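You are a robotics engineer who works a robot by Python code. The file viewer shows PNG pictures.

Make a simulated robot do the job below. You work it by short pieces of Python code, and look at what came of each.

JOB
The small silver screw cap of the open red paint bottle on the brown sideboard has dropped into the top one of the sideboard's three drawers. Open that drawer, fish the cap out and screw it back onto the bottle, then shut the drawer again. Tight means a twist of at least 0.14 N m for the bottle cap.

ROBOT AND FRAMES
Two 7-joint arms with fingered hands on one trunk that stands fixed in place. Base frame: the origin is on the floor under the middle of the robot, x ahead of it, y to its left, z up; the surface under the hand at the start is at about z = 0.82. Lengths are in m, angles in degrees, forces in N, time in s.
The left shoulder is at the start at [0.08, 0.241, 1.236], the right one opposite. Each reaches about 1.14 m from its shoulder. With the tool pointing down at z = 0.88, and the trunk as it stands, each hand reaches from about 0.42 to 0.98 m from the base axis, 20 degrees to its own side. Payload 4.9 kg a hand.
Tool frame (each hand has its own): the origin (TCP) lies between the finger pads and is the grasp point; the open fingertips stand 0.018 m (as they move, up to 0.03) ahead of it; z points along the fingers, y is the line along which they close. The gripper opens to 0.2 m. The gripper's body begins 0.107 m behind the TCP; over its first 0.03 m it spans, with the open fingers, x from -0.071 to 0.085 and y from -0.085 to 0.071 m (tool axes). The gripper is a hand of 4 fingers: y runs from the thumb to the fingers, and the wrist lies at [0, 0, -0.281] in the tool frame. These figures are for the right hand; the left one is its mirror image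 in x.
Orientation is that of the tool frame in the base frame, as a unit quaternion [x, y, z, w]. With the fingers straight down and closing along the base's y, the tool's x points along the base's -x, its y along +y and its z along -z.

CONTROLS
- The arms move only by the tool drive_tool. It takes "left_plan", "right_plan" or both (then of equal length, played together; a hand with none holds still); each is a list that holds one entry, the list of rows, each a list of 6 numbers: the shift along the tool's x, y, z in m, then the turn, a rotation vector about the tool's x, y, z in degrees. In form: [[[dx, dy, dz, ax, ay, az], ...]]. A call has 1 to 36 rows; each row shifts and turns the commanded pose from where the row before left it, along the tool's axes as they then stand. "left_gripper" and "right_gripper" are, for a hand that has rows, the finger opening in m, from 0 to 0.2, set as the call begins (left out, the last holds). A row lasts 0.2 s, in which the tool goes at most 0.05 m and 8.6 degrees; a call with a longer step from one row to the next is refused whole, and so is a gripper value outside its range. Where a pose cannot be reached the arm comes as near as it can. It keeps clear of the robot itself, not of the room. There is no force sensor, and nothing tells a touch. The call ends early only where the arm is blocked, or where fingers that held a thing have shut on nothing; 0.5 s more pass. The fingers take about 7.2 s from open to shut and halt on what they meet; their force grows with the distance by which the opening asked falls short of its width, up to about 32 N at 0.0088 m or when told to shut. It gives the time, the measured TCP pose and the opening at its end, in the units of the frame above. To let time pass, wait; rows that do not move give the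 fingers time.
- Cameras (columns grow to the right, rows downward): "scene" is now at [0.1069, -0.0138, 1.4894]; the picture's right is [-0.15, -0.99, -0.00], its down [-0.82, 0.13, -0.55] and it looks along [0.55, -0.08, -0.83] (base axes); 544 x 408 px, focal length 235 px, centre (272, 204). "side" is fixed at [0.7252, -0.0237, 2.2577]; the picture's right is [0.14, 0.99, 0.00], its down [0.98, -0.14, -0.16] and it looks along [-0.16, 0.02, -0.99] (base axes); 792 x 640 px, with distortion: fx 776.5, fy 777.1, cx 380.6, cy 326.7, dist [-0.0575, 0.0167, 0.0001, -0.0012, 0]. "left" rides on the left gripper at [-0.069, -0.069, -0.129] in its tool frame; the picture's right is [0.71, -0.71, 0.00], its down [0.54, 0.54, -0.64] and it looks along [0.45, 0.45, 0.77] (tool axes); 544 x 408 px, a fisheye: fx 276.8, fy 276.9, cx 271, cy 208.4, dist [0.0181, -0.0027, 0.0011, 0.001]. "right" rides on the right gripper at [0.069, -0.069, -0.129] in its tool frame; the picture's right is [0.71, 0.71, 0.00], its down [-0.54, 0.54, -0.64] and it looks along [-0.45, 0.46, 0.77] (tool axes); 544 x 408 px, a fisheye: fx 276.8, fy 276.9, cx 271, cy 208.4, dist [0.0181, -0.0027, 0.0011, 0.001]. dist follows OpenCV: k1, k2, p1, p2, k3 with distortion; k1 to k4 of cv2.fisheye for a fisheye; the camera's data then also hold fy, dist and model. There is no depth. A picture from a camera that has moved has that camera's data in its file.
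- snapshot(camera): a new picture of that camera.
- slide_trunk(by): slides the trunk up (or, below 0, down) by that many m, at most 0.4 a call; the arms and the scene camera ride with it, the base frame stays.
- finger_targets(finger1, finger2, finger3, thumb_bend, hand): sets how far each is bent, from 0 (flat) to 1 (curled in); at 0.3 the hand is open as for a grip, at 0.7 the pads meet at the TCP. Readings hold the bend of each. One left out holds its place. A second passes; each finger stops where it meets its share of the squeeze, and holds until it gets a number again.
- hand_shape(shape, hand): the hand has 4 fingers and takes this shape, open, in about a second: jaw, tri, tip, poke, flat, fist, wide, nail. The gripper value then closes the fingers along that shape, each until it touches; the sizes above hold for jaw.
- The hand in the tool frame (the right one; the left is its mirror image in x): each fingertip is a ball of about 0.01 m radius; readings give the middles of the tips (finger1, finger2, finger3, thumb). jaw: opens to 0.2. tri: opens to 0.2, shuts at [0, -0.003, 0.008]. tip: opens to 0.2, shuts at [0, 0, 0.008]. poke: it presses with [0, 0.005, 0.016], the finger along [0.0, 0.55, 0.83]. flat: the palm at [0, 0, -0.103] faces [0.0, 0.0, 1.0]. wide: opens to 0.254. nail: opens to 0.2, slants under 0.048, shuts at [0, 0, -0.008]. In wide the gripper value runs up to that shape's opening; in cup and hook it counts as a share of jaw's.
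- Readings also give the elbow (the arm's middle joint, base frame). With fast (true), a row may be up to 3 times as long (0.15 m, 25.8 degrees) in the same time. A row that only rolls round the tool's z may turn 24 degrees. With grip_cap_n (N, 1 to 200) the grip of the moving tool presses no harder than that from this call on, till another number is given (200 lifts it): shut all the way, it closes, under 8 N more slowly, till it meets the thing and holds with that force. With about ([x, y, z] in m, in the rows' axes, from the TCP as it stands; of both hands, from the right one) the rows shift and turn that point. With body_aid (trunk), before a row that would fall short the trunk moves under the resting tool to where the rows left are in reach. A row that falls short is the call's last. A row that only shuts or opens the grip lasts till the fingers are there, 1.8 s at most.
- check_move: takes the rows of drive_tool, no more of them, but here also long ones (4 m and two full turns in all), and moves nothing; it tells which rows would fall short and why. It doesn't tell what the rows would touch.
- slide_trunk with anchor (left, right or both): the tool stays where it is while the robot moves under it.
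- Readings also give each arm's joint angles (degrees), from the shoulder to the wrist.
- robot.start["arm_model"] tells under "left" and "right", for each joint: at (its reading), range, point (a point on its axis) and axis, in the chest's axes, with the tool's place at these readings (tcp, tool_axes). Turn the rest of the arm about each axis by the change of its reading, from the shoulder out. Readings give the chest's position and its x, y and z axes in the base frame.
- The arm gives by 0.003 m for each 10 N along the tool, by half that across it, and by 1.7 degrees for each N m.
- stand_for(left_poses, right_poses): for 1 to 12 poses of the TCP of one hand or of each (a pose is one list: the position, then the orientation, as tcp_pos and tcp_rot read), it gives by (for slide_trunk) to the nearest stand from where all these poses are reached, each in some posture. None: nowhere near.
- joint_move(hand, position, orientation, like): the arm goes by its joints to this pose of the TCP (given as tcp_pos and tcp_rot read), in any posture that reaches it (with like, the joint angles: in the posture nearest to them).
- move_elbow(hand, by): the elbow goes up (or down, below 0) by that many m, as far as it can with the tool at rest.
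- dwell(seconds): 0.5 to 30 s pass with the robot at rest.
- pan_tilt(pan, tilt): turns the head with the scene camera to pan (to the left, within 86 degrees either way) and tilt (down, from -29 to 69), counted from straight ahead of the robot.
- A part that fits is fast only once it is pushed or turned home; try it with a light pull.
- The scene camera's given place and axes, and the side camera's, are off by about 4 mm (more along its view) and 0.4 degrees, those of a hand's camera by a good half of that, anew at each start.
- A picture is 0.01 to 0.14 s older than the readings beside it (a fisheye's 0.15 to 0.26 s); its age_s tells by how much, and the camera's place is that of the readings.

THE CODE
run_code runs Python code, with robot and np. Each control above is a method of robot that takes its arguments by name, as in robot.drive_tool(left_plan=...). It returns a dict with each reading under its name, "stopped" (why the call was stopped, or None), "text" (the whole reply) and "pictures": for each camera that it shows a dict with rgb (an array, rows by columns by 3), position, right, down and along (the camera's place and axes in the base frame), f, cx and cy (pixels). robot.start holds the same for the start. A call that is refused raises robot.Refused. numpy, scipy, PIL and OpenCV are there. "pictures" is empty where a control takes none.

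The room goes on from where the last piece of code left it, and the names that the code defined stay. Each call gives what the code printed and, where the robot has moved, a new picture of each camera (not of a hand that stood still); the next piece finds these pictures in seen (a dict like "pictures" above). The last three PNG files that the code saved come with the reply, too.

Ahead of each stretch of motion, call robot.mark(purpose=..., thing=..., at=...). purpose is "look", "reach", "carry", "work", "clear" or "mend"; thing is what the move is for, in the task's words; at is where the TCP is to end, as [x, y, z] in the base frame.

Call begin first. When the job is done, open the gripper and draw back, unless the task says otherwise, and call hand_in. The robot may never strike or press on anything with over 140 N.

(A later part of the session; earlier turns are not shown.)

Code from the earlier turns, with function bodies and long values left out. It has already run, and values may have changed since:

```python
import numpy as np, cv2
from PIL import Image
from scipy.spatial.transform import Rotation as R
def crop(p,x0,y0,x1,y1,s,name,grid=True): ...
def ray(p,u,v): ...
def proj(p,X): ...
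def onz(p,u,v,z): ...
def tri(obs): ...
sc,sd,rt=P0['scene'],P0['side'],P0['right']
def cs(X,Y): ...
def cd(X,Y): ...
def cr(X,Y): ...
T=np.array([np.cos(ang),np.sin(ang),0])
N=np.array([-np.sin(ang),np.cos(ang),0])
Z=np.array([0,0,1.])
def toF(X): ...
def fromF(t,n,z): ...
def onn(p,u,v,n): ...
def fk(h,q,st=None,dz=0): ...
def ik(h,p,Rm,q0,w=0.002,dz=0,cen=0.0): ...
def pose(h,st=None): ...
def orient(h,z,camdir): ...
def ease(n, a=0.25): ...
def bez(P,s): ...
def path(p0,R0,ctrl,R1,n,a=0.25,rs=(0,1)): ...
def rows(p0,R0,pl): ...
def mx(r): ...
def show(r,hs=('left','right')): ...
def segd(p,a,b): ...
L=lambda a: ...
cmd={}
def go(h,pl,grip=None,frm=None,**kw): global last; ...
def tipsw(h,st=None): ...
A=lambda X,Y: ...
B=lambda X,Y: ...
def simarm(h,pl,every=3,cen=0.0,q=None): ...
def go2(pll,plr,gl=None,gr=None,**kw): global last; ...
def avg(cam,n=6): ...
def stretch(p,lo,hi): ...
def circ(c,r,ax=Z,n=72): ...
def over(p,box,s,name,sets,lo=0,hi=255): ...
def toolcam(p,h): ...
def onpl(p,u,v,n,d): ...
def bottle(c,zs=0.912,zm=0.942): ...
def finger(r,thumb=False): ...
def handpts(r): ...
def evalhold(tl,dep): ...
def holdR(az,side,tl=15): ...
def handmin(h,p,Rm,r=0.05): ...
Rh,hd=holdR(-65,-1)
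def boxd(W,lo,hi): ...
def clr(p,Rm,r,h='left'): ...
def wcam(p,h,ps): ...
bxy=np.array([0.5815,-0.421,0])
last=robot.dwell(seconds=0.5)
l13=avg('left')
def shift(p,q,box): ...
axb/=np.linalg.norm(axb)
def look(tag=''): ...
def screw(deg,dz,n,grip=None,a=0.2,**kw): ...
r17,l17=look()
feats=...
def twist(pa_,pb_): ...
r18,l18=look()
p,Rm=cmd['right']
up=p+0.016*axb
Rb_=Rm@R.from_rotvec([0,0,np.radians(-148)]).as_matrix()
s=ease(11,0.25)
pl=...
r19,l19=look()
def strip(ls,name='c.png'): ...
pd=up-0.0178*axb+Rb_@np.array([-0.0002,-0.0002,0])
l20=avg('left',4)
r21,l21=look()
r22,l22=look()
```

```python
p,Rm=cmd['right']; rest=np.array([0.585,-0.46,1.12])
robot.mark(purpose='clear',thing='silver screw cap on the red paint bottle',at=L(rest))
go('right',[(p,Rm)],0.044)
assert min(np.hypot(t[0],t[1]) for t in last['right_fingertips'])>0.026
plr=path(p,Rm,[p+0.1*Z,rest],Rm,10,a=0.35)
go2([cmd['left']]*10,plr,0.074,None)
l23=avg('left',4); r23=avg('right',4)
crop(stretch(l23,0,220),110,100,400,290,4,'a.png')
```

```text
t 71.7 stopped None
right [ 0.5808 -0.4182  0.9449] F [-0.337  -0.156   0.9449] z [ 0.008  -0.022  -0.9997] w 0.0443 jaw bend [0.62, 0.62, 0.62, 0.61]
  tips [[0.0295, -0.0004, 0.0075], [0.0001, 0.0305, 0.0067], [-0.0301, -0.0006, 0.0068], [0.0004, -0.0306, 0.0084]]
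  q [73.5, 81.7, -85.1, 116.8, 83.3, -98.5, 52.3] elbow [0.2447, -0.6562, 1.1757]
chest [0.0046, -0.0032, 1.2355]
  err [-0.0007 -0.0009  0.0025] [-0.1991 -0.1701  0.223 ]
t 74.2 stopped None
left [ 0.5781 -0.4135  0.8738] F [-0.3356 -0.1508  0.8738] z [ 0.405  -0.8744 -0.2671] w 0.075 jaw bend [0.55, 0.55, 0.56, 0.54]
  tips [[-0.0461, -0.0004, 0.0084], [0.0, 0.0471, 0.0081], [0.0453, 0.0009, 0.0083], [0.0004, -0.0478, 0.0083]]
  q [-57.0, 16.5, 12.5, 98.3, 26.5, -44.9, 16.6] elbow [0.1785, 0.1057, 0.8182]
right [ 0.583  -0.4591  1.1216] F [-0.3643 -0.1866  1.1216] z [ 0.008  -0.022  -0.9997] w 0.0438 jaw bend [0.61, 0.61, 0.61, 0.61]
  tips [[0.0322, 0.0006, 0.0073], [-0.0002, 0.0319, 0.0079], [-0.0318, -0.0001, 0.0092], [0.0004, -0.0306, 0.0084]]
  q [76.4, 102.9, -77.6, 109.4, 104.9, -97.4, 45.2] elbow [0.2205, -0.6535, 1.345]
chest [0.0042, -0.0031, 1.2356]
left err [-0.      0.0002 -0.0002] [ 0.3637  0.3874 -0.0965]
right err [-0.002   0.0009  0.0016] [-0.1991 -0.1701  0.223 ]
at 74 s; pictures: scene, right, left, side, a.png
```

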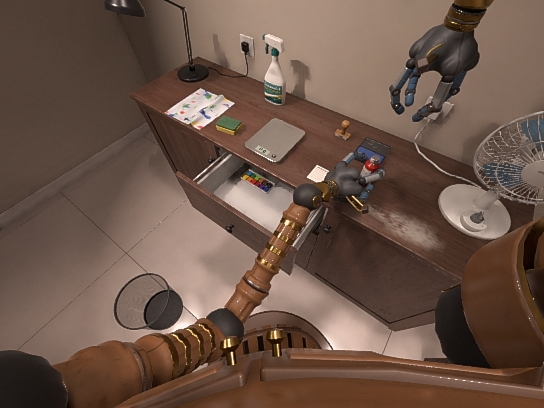

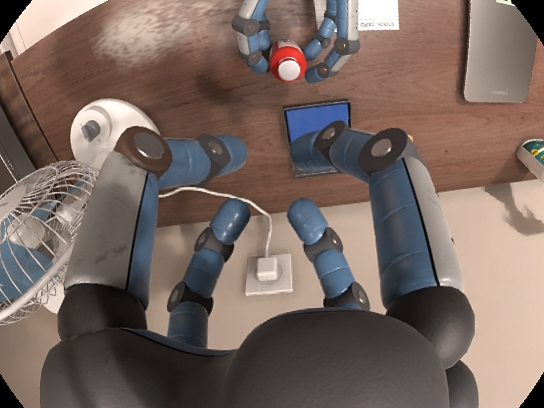

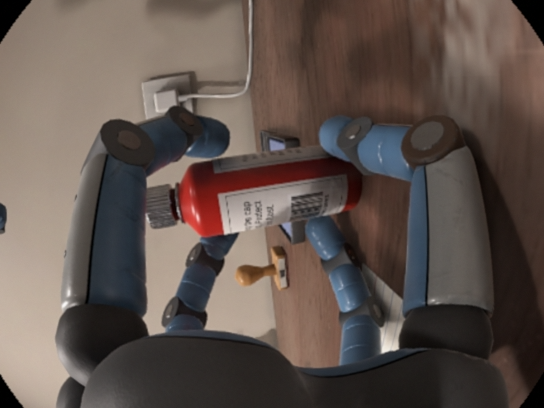

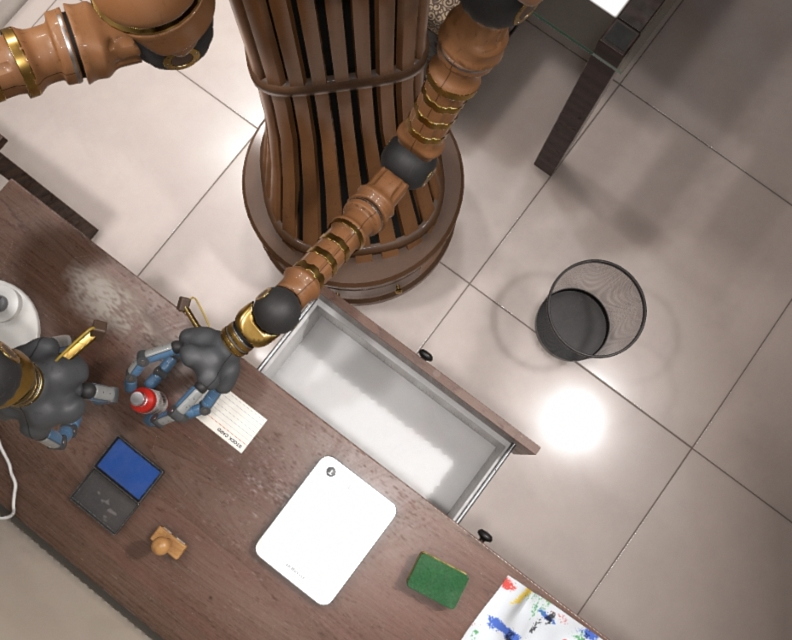

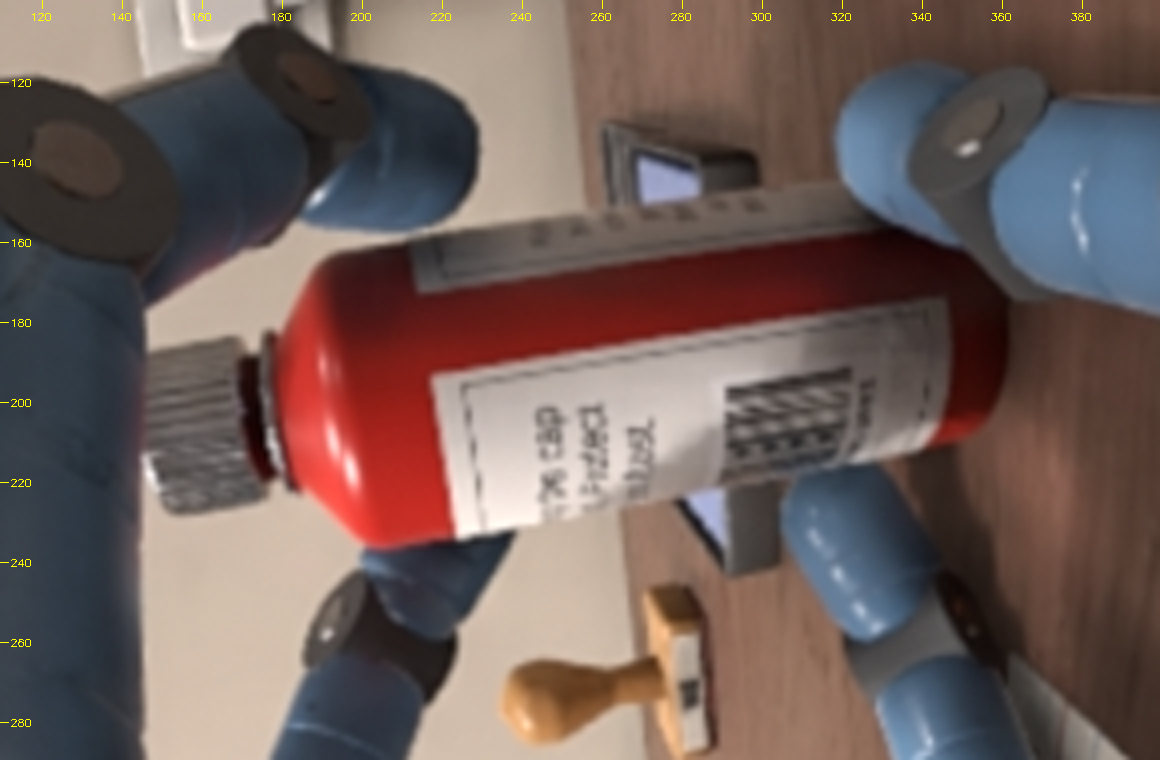

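```python
a,Ra=cmd['left']; a1=a+0.009*Z
zt3=-N*np.cos(np.radians(2))-Z*np.sin(np.radians(2)); Rp=orient('left',zt3,-T)
pp=fromF(-0.003,0.245,0.677); pend=fromF(-0.003,0.001,0.677)
pl=[(a+0.004*Z,Ra),(a+0.007*Z,Ra),(a1,Ra)]+path(a1,Ra,[a1-0.13*hd+0.02*Z,fromF(-0.15,0.15,1.02),fromF(0,0.40,0.98),fromF(-0.003,0.31,0.677),pp],Rp,33,a=0.22,rs=(0.2,0.9))
print(mx(rows(a,Ra,pl))); H=handpts(0.054)
for i in range(0,36,2):
    W=pl[i][0]+H[:,:3]@pl[i][1].T; print(i,toF(pl[i][0]).round(3),clr(*pl[i],0.054),round((np.linalg.norm((W-bxy)[:,:2],axis=1)-H[:,3]-0.023).min(),4))
q=simarm('left',pl,6); simarm('left',path(pp,Rp,[pend],Rp,8),4,q=q)
print(robot.check_move(left_plan=[rows(a,Ra,pl[2:]+[(pend,Rp)])])['text'])
print(robot.check_move(left_plan=[rows(a,Ra,pl)])['text'])
```

```text
(np.float64(0.0297), np.float64(1.31))
0 [-0.336 -0.151  0.878] [0.136, 0.314, 0.001, 0.141] 0.0059
2 [-0.336 -0.151  0.883] [0.14, 0.317, 0.006, 0.143] 0.0059
4 [-0.333 -0.143  0.884] [0.138, 0.315, 0.007, 0.14] 0.0046
6 [-0.324 -0.121  0.889] [0.134, 0.308, 0.012, 0.133] 0.0095
8 [-0.306 -0.086  0.9  ] [0.137, 0.301, 0.022, 0.116] 0.0361
10 [-0.279 -0.039  0.914] [0.124, 0.292, 0.037, 0.097] 0.0841
12 [-0.249  0.011  0.928] [0.105, 0.267, 0.054, 0.1] 0.1385
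14 [-0.217  0.06   0.937] [0.092, 0.238, 0.082, 0.114] 0.1947
16 [-0.183  0.109  0.942] [0.082, 0.212, 0.119, 0.138] 0.2521
18 [-0.149  0.157  0.939] [0.081, 0.193, 0.158, 0.176] 0.31
20 [-0.115  0.204  0.927] [0.072, 0.173, 0.197, 0.219] 0.3668
22 [-0.081  0.246  0.903] [0.064, 0.151, 0.232, 0.258] 0.4196
24 [-0.051  0.279  0.864] [0.06, 0.123, 0.261, 0.289] 0.4628
26 [-0.027  0.297  0.813] [0.072, 0.086, 0.275, 0.304] 0.4899
28 [-0.011  0.296  0.756] [0.068, 0.048, 0.275, 0.306] 0.4975
30 [-0.005  0.281  0.71 ] [0.054, 0.032, 0.261, 0.296] 0.4886
32 [-0.003  0.262  0.684] [0.035, 0.021, 0.242, 0.282] 0.4736
34 [-0.003  0.247  0.677] [0.02, 0.019, 0.227, 0.27] 0.4619
5 [-57.  15.  13. 101.  27. -46.  17.] 0.0 elbow [0.1729 0.1151 0.8151]
11 [-53.   3.  16. 122.  32. -56.  17.] 0.0 elbow [0.1266 0.197  0.7916]
17 [-47. -16.  23. 139.  44. -52.  14.] 0.0 elbow [0.031  0.3158 0.796 ]
23 [-41. -37.  31. 137.  79. -38. -14.] 0.0001 elbow [-0.088   0.4132  0.8567]
29 [-27. -33.  24. 112. 110. -41. -55.] 0.0001 elbow [-0.0993  0.352   0.8393]
35 [-27. -26.  22. 101. 111. -41. -62.] 0.0 elbow [-0.0556  0.3268  0.8164]
3 [-31. -14.  20.  94. 104. -35. -58.] 0.0 elbow [0.0291 0.2874 0.7923]
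7 [-33.   0.  18.  81. 100. -31. -58.] 0.0 elbow [0.1206 0.2296 0.789 ]
every row is in reach
left fingertips at the last pose, as now bent (base frame): [[0.69, -0.102, 0.71], [0.737, -0.055, 0.71], [0.735, -0.054, 0.644], [0.688, -0.1, 0.643]]
every row is in reach
left fingertips at the last pose, as now bent (base frame): [[0.518, 0.072, 0.71], [0.566, 0.119, 0.71], [0.564, 0.12, 0.644], [0.516, 0.073, 0.643]]
at 74 s; pictures: scene, side
```

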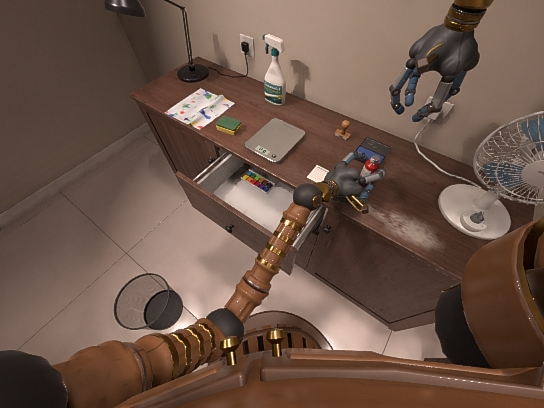

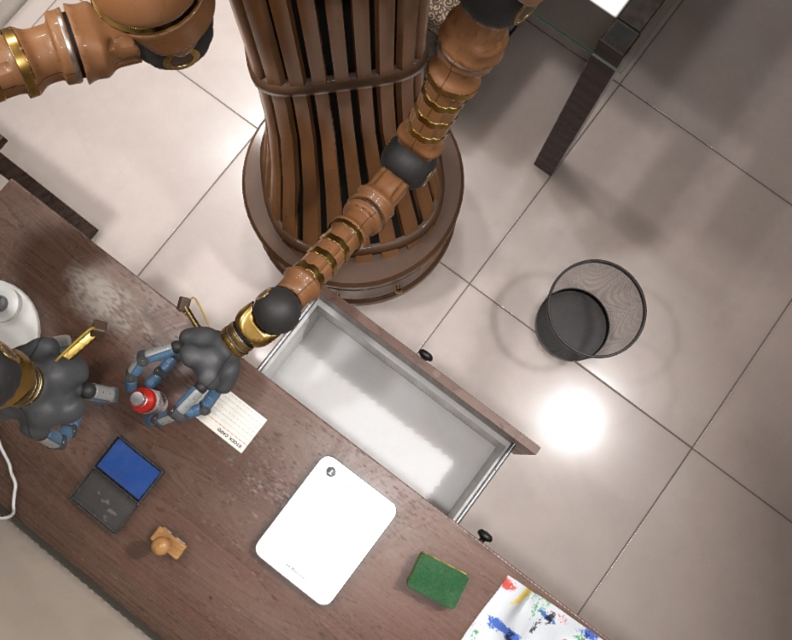

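```python
robot.mark(purpose='reach',thing='front of the top drawer',at=L(pp))
go('left',pl,0.09)
l24=avg('left',3); print(proj(l24,[fromF(-0.0035,0.230,0.6765),fromF(-0.0035,0.2047,0.6765)]))
a,Ra=cmd['left']; print(robot.check_move(left_plan=[rows(a,Ra,path(a,Ra,[pend],Rp,20))])['text'])
```

```text
t 81.8 stopped None
left [0.535  0.1021 0.6762] F [-0.0029  0.2454  0.6762] z [ 0.7018 -0.7114 -0.0365] w 0.0898 jaw bend [0.52, 0.52, 0.52, 0.52]
  tips [[-0.0553, -0.0001, 0.0095], [0.0003, 0.0553, 0.007], [0.0554, -0.0004, 0.0079], [0.0, -0.0553, 0.0076]]
  q [-29.4, -26.5, 23.4, 101.7, 112.4, -40.6, -62.3] elbow [-0.0542, 0.3353, 0.8159]
chest [0.0023, -0.0017, 1.2345]
  err [-0.0002  0.0004 -0.0008] [ 0.1089  0.0234 -0.1924]
[[270.2105 179.7634]
 [268.9137 159.9547]]
every row is in reach
left fingertips at the last pose, as now bent (base frame): [[0.687, -0.107, 0.715], [0.742, -0.051, 0.715], [0.74, -0.049, 0.638], [0.684, -0.104, 0.638]]
at 82 s; pictures: scene, left, side
```

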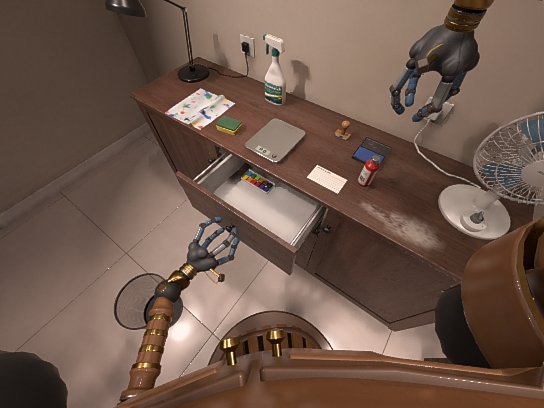

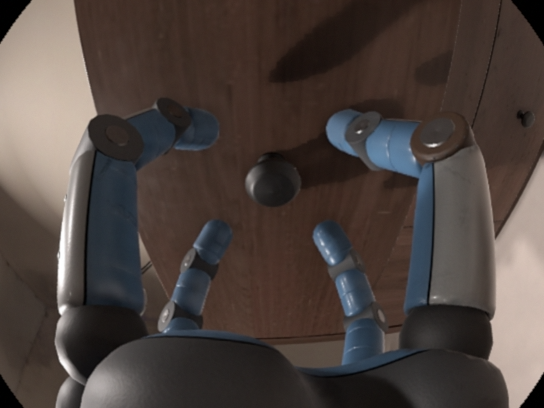

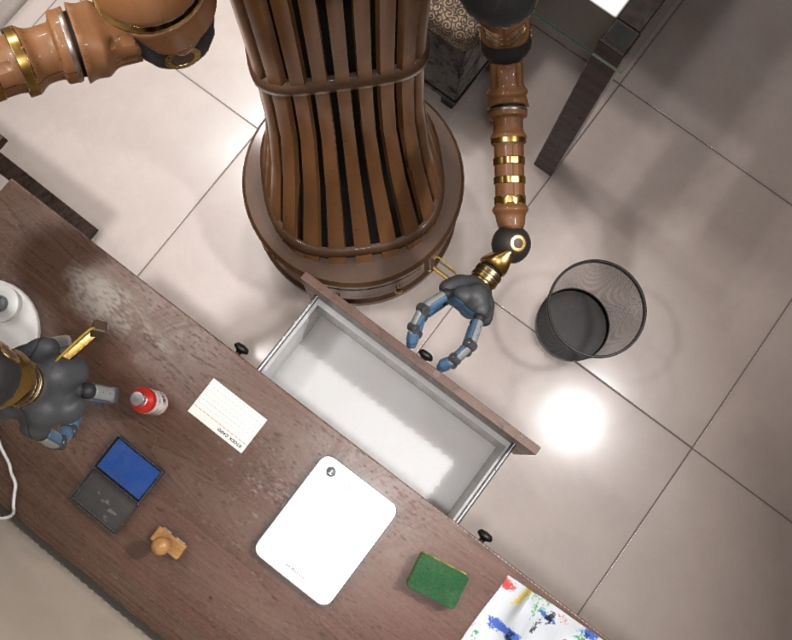

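```python
robot.mark(purpose='work',thing='top drawer',at=L(pend))
go('left',path(a,Ra,[pend],Rp,22,a=0.3)+[(pend,Rp)])
s25=avg('side',3); c25=avg('scene',3); l25=avg('left',3)
crop(s25,340,420,390,465,16,'a.png'); crop(c25,180,110,420,290,5,'b.png')
```

```text
t 86.8 stopped None
left [ 0.7005 -0.0637  0.6771] F [-0.0023  0.0112  0.6771] z [ 0.7071 -0.7071 -0.0118] w 0.0907 jaw bend [0.52, 0.52, 0.52, 0.52]
  tips [[-0.0549, 0.0001, 0.0079], [-0.0002, 0.0537, 0.0083], [0.0554, -0.0004, 0.0079], [0.0, -0.0553, 0.0076]]
  q [-33.2, -1.1, 18.7, 82.0, 104.3, -31.6, -61.6] elbow [0.1133, 0.2354, 0.7875]
chest [0.0022, -0.0007, 1.2357]
  err [-0.0067  0.0077  0.0001] [-0.9375 -0.9342  0.2   ]
at 87 s; pictures: scene, left, side, a.png, b.png
```

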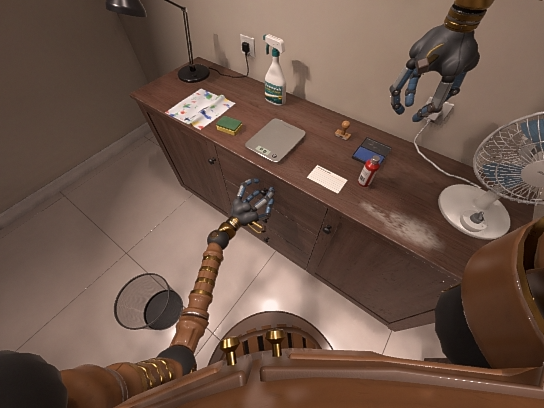

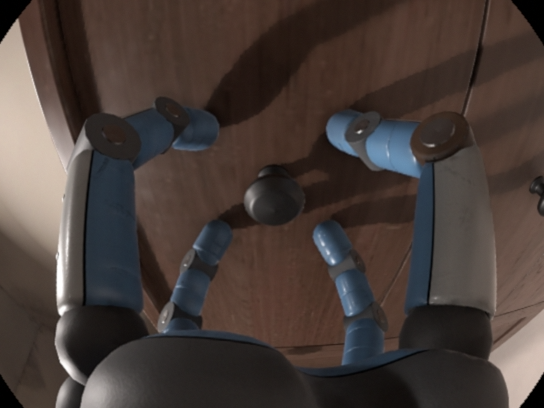

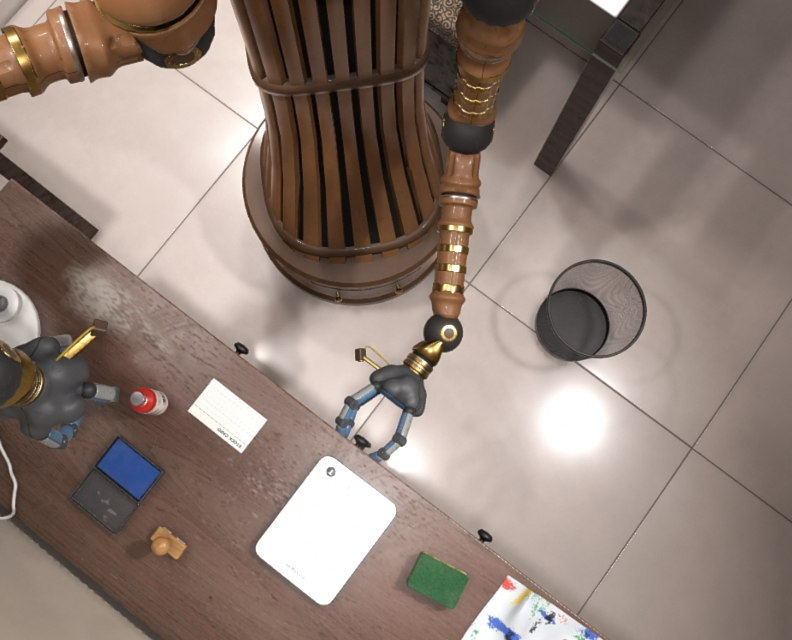

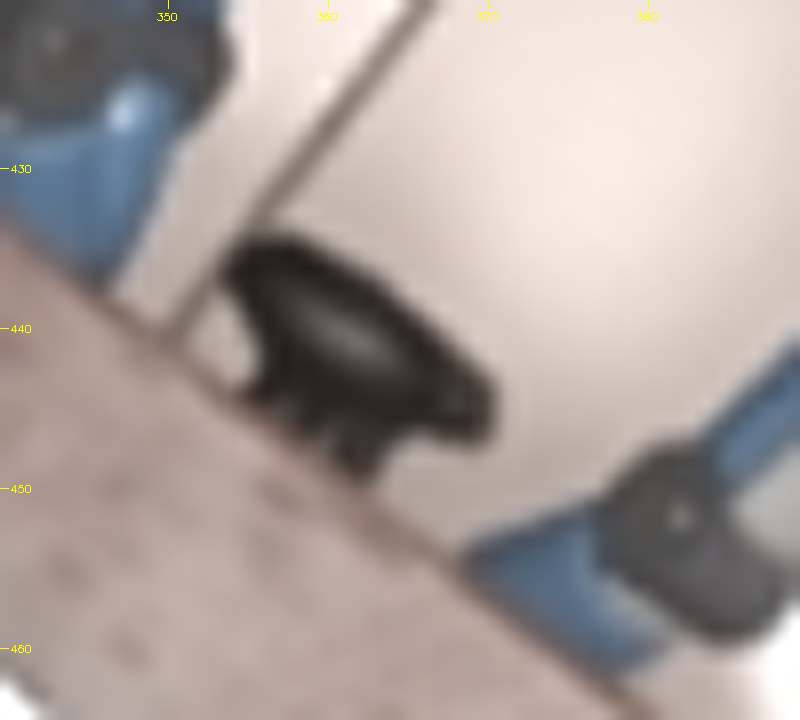

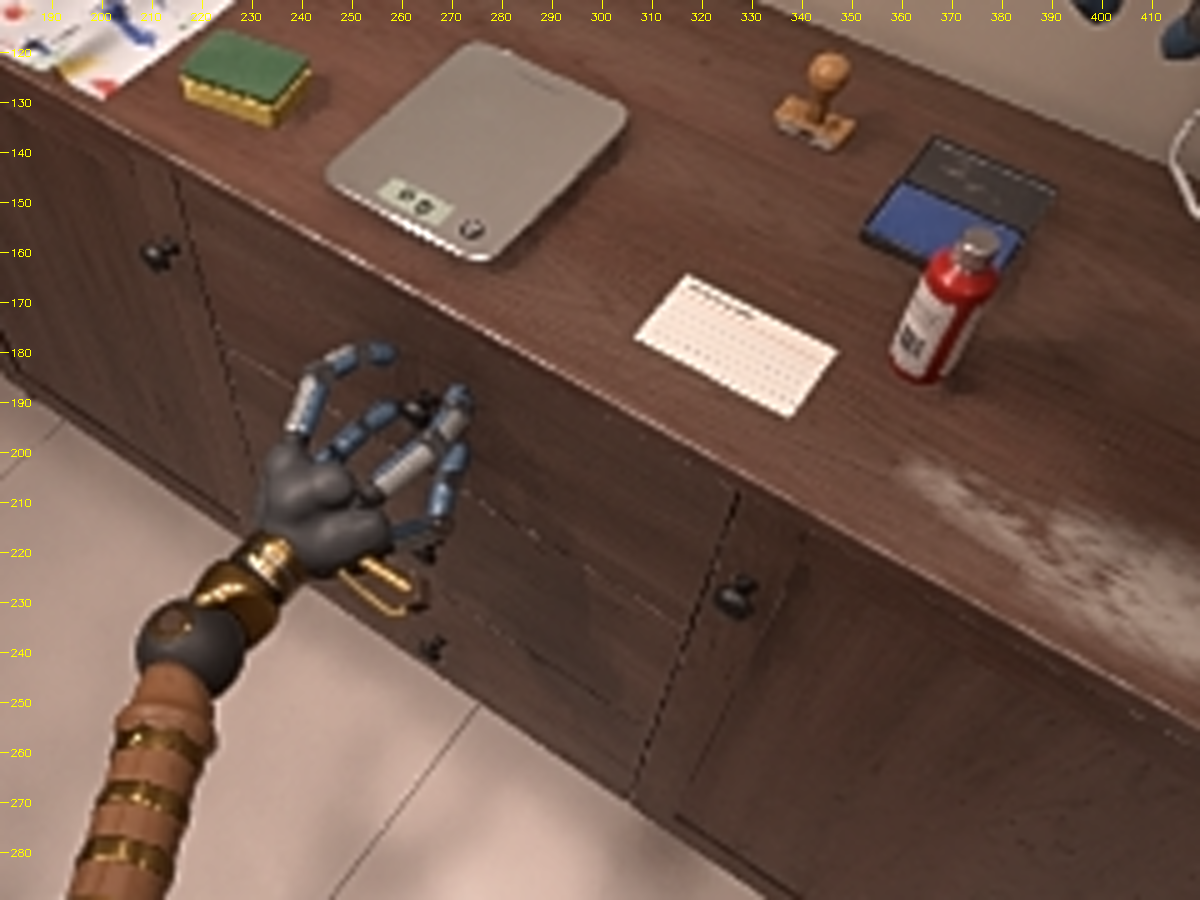

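```python
pb_=fromF(0.01,0.17,0.72)
robot.mark(purpose='clear',thing='top drawer',at=L(pb_))
go('left',path(pend,Rp,[pend+0.09*N,pb_],Rp,9,a=0.35),0.12)
s26=avg('side',3); c26=avg('scene',3)
for nm,bx in dict(knob=(352,432,372,447),bottle=(152,386,170,416),card=(185,375,270,455),pad=(110,435,168,510),stamp=(148,525,190,562),scale=(300,452,400,530),sponge=(405,550,470,610),bin=(535,285,612,362)).items(): print(nm,shift(sd,s26,bx))
print('fan',shift(sc,c26,(436,150,520,240)))
crop(s26,100,320,420,520,4,'a.png'); crop(c26,180,110,420,290,5,'b.png')
```

```text
t 89.0 stopped None
left [0.5982 0.0567 0.7204] F [0.0099 0.1687 0.7204] z [ 0.7021 -0.7111 -0.0375] w 0.1205 jaw bend [0.46, 0.46, 0.46, 0.46]
  tips [[-0.0701, -0.0002, 0.0082], [0.0005, 0.0693, 0.0077], [0.0702, 0.0003, 0.0083], [-0.0003, -0.0697, 0.0081]]
  q [-33.2, -19.5, 24.6, 103.8, 100.2, -36.1, -49.3] elbow [-0.0039, 0.3167, 0.8005]
chest [0.0035, -0.0028, 1.2348]
  err [ 0.0009 -0.001   0.0004] [ 0.2466 -0.0351 -0.1709]
knob (array([-0.07, -0.13]), 0.997)
bottle (array([-0.3 ,  0.67]), 0.988)
card (array([ 0.03, -0.04]), 0.998)
pad (array([0.08, 0.08]), 0.949)
stamp (array([0.01, 0.01]), 1.0)
scale (array([0.01, 0.01]), 1.0)
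sponge (array([ 0.01, -0.  ]), 1.0)
bin (array([0.03, 0.07]), 0.971)
fan (array([-0.39, -0.31]), 0.962)
at 89 s; pictures: scene, left, side, a.png, b.png
```

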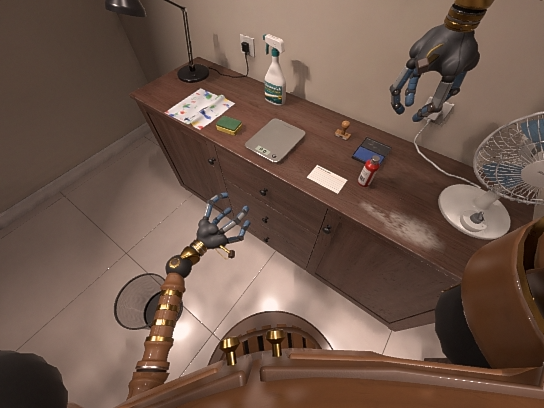

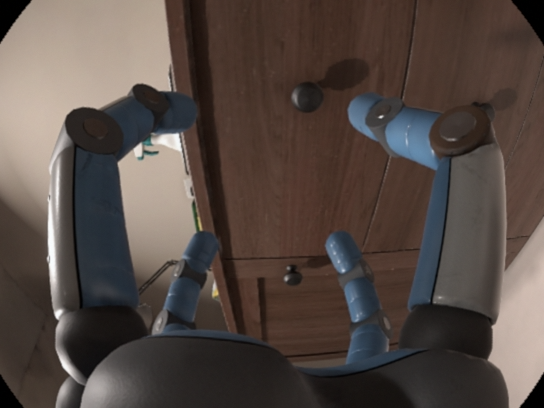

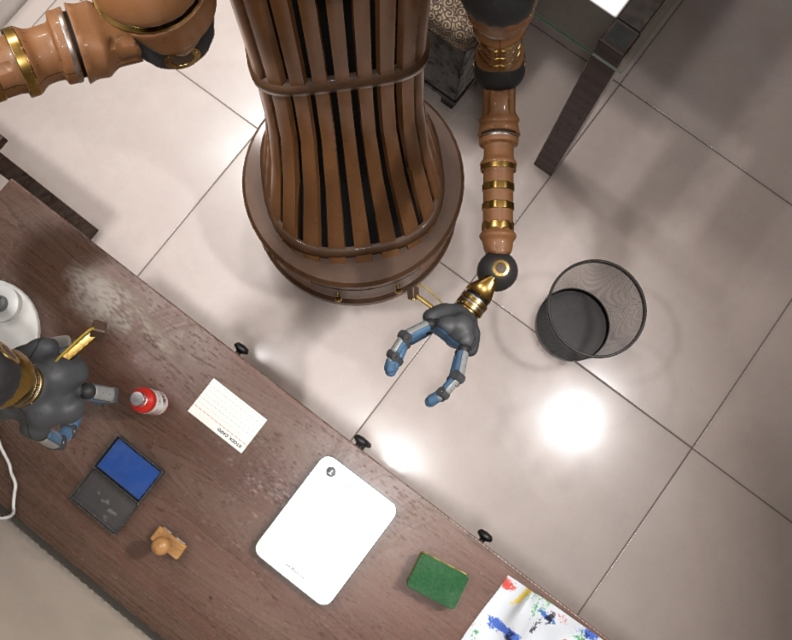

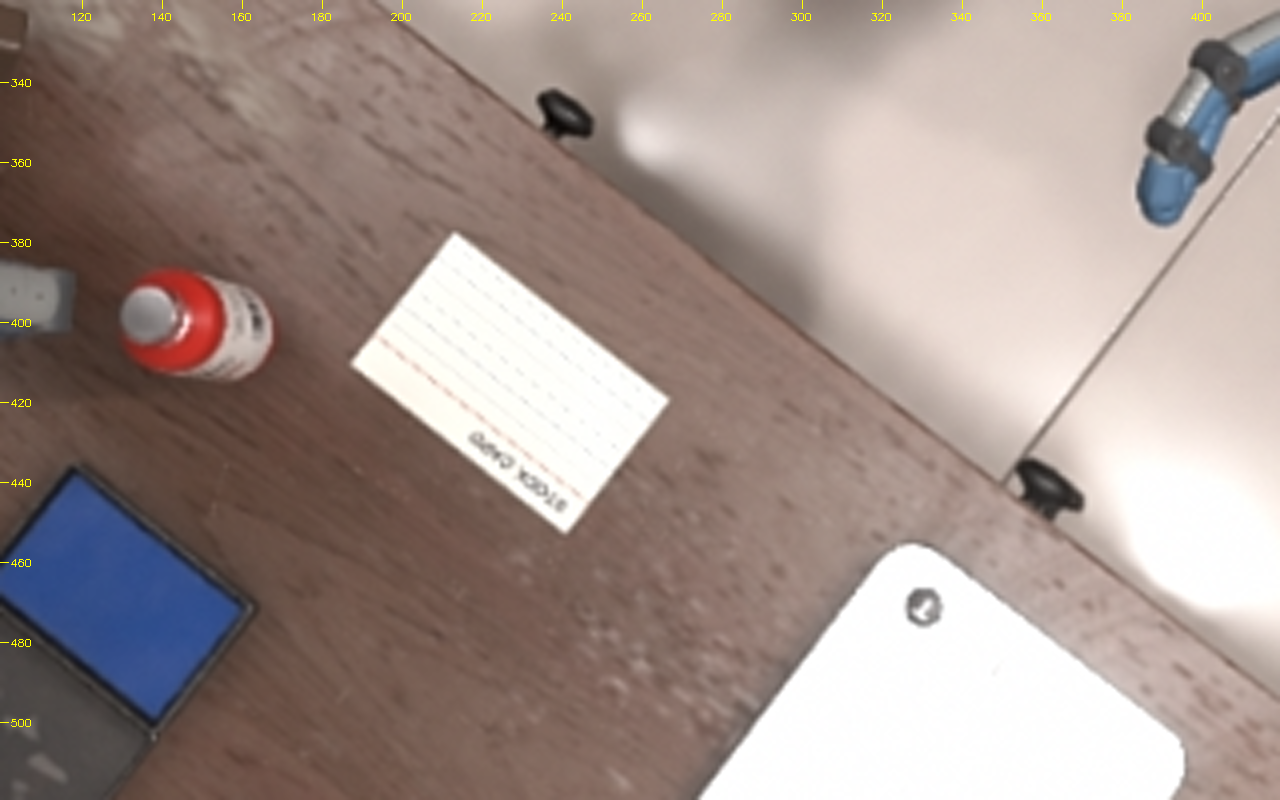

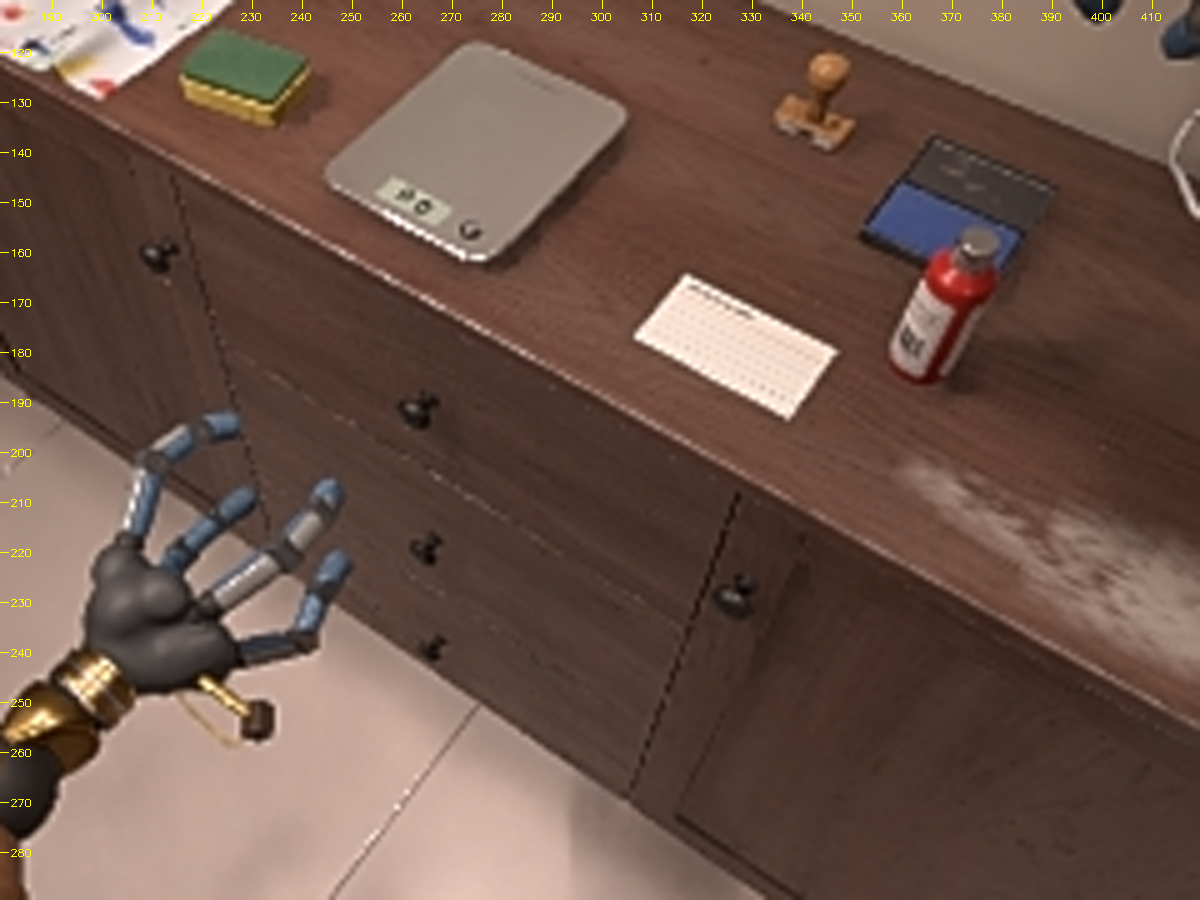

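Request:
hand_in()

```text
Handed in.
```

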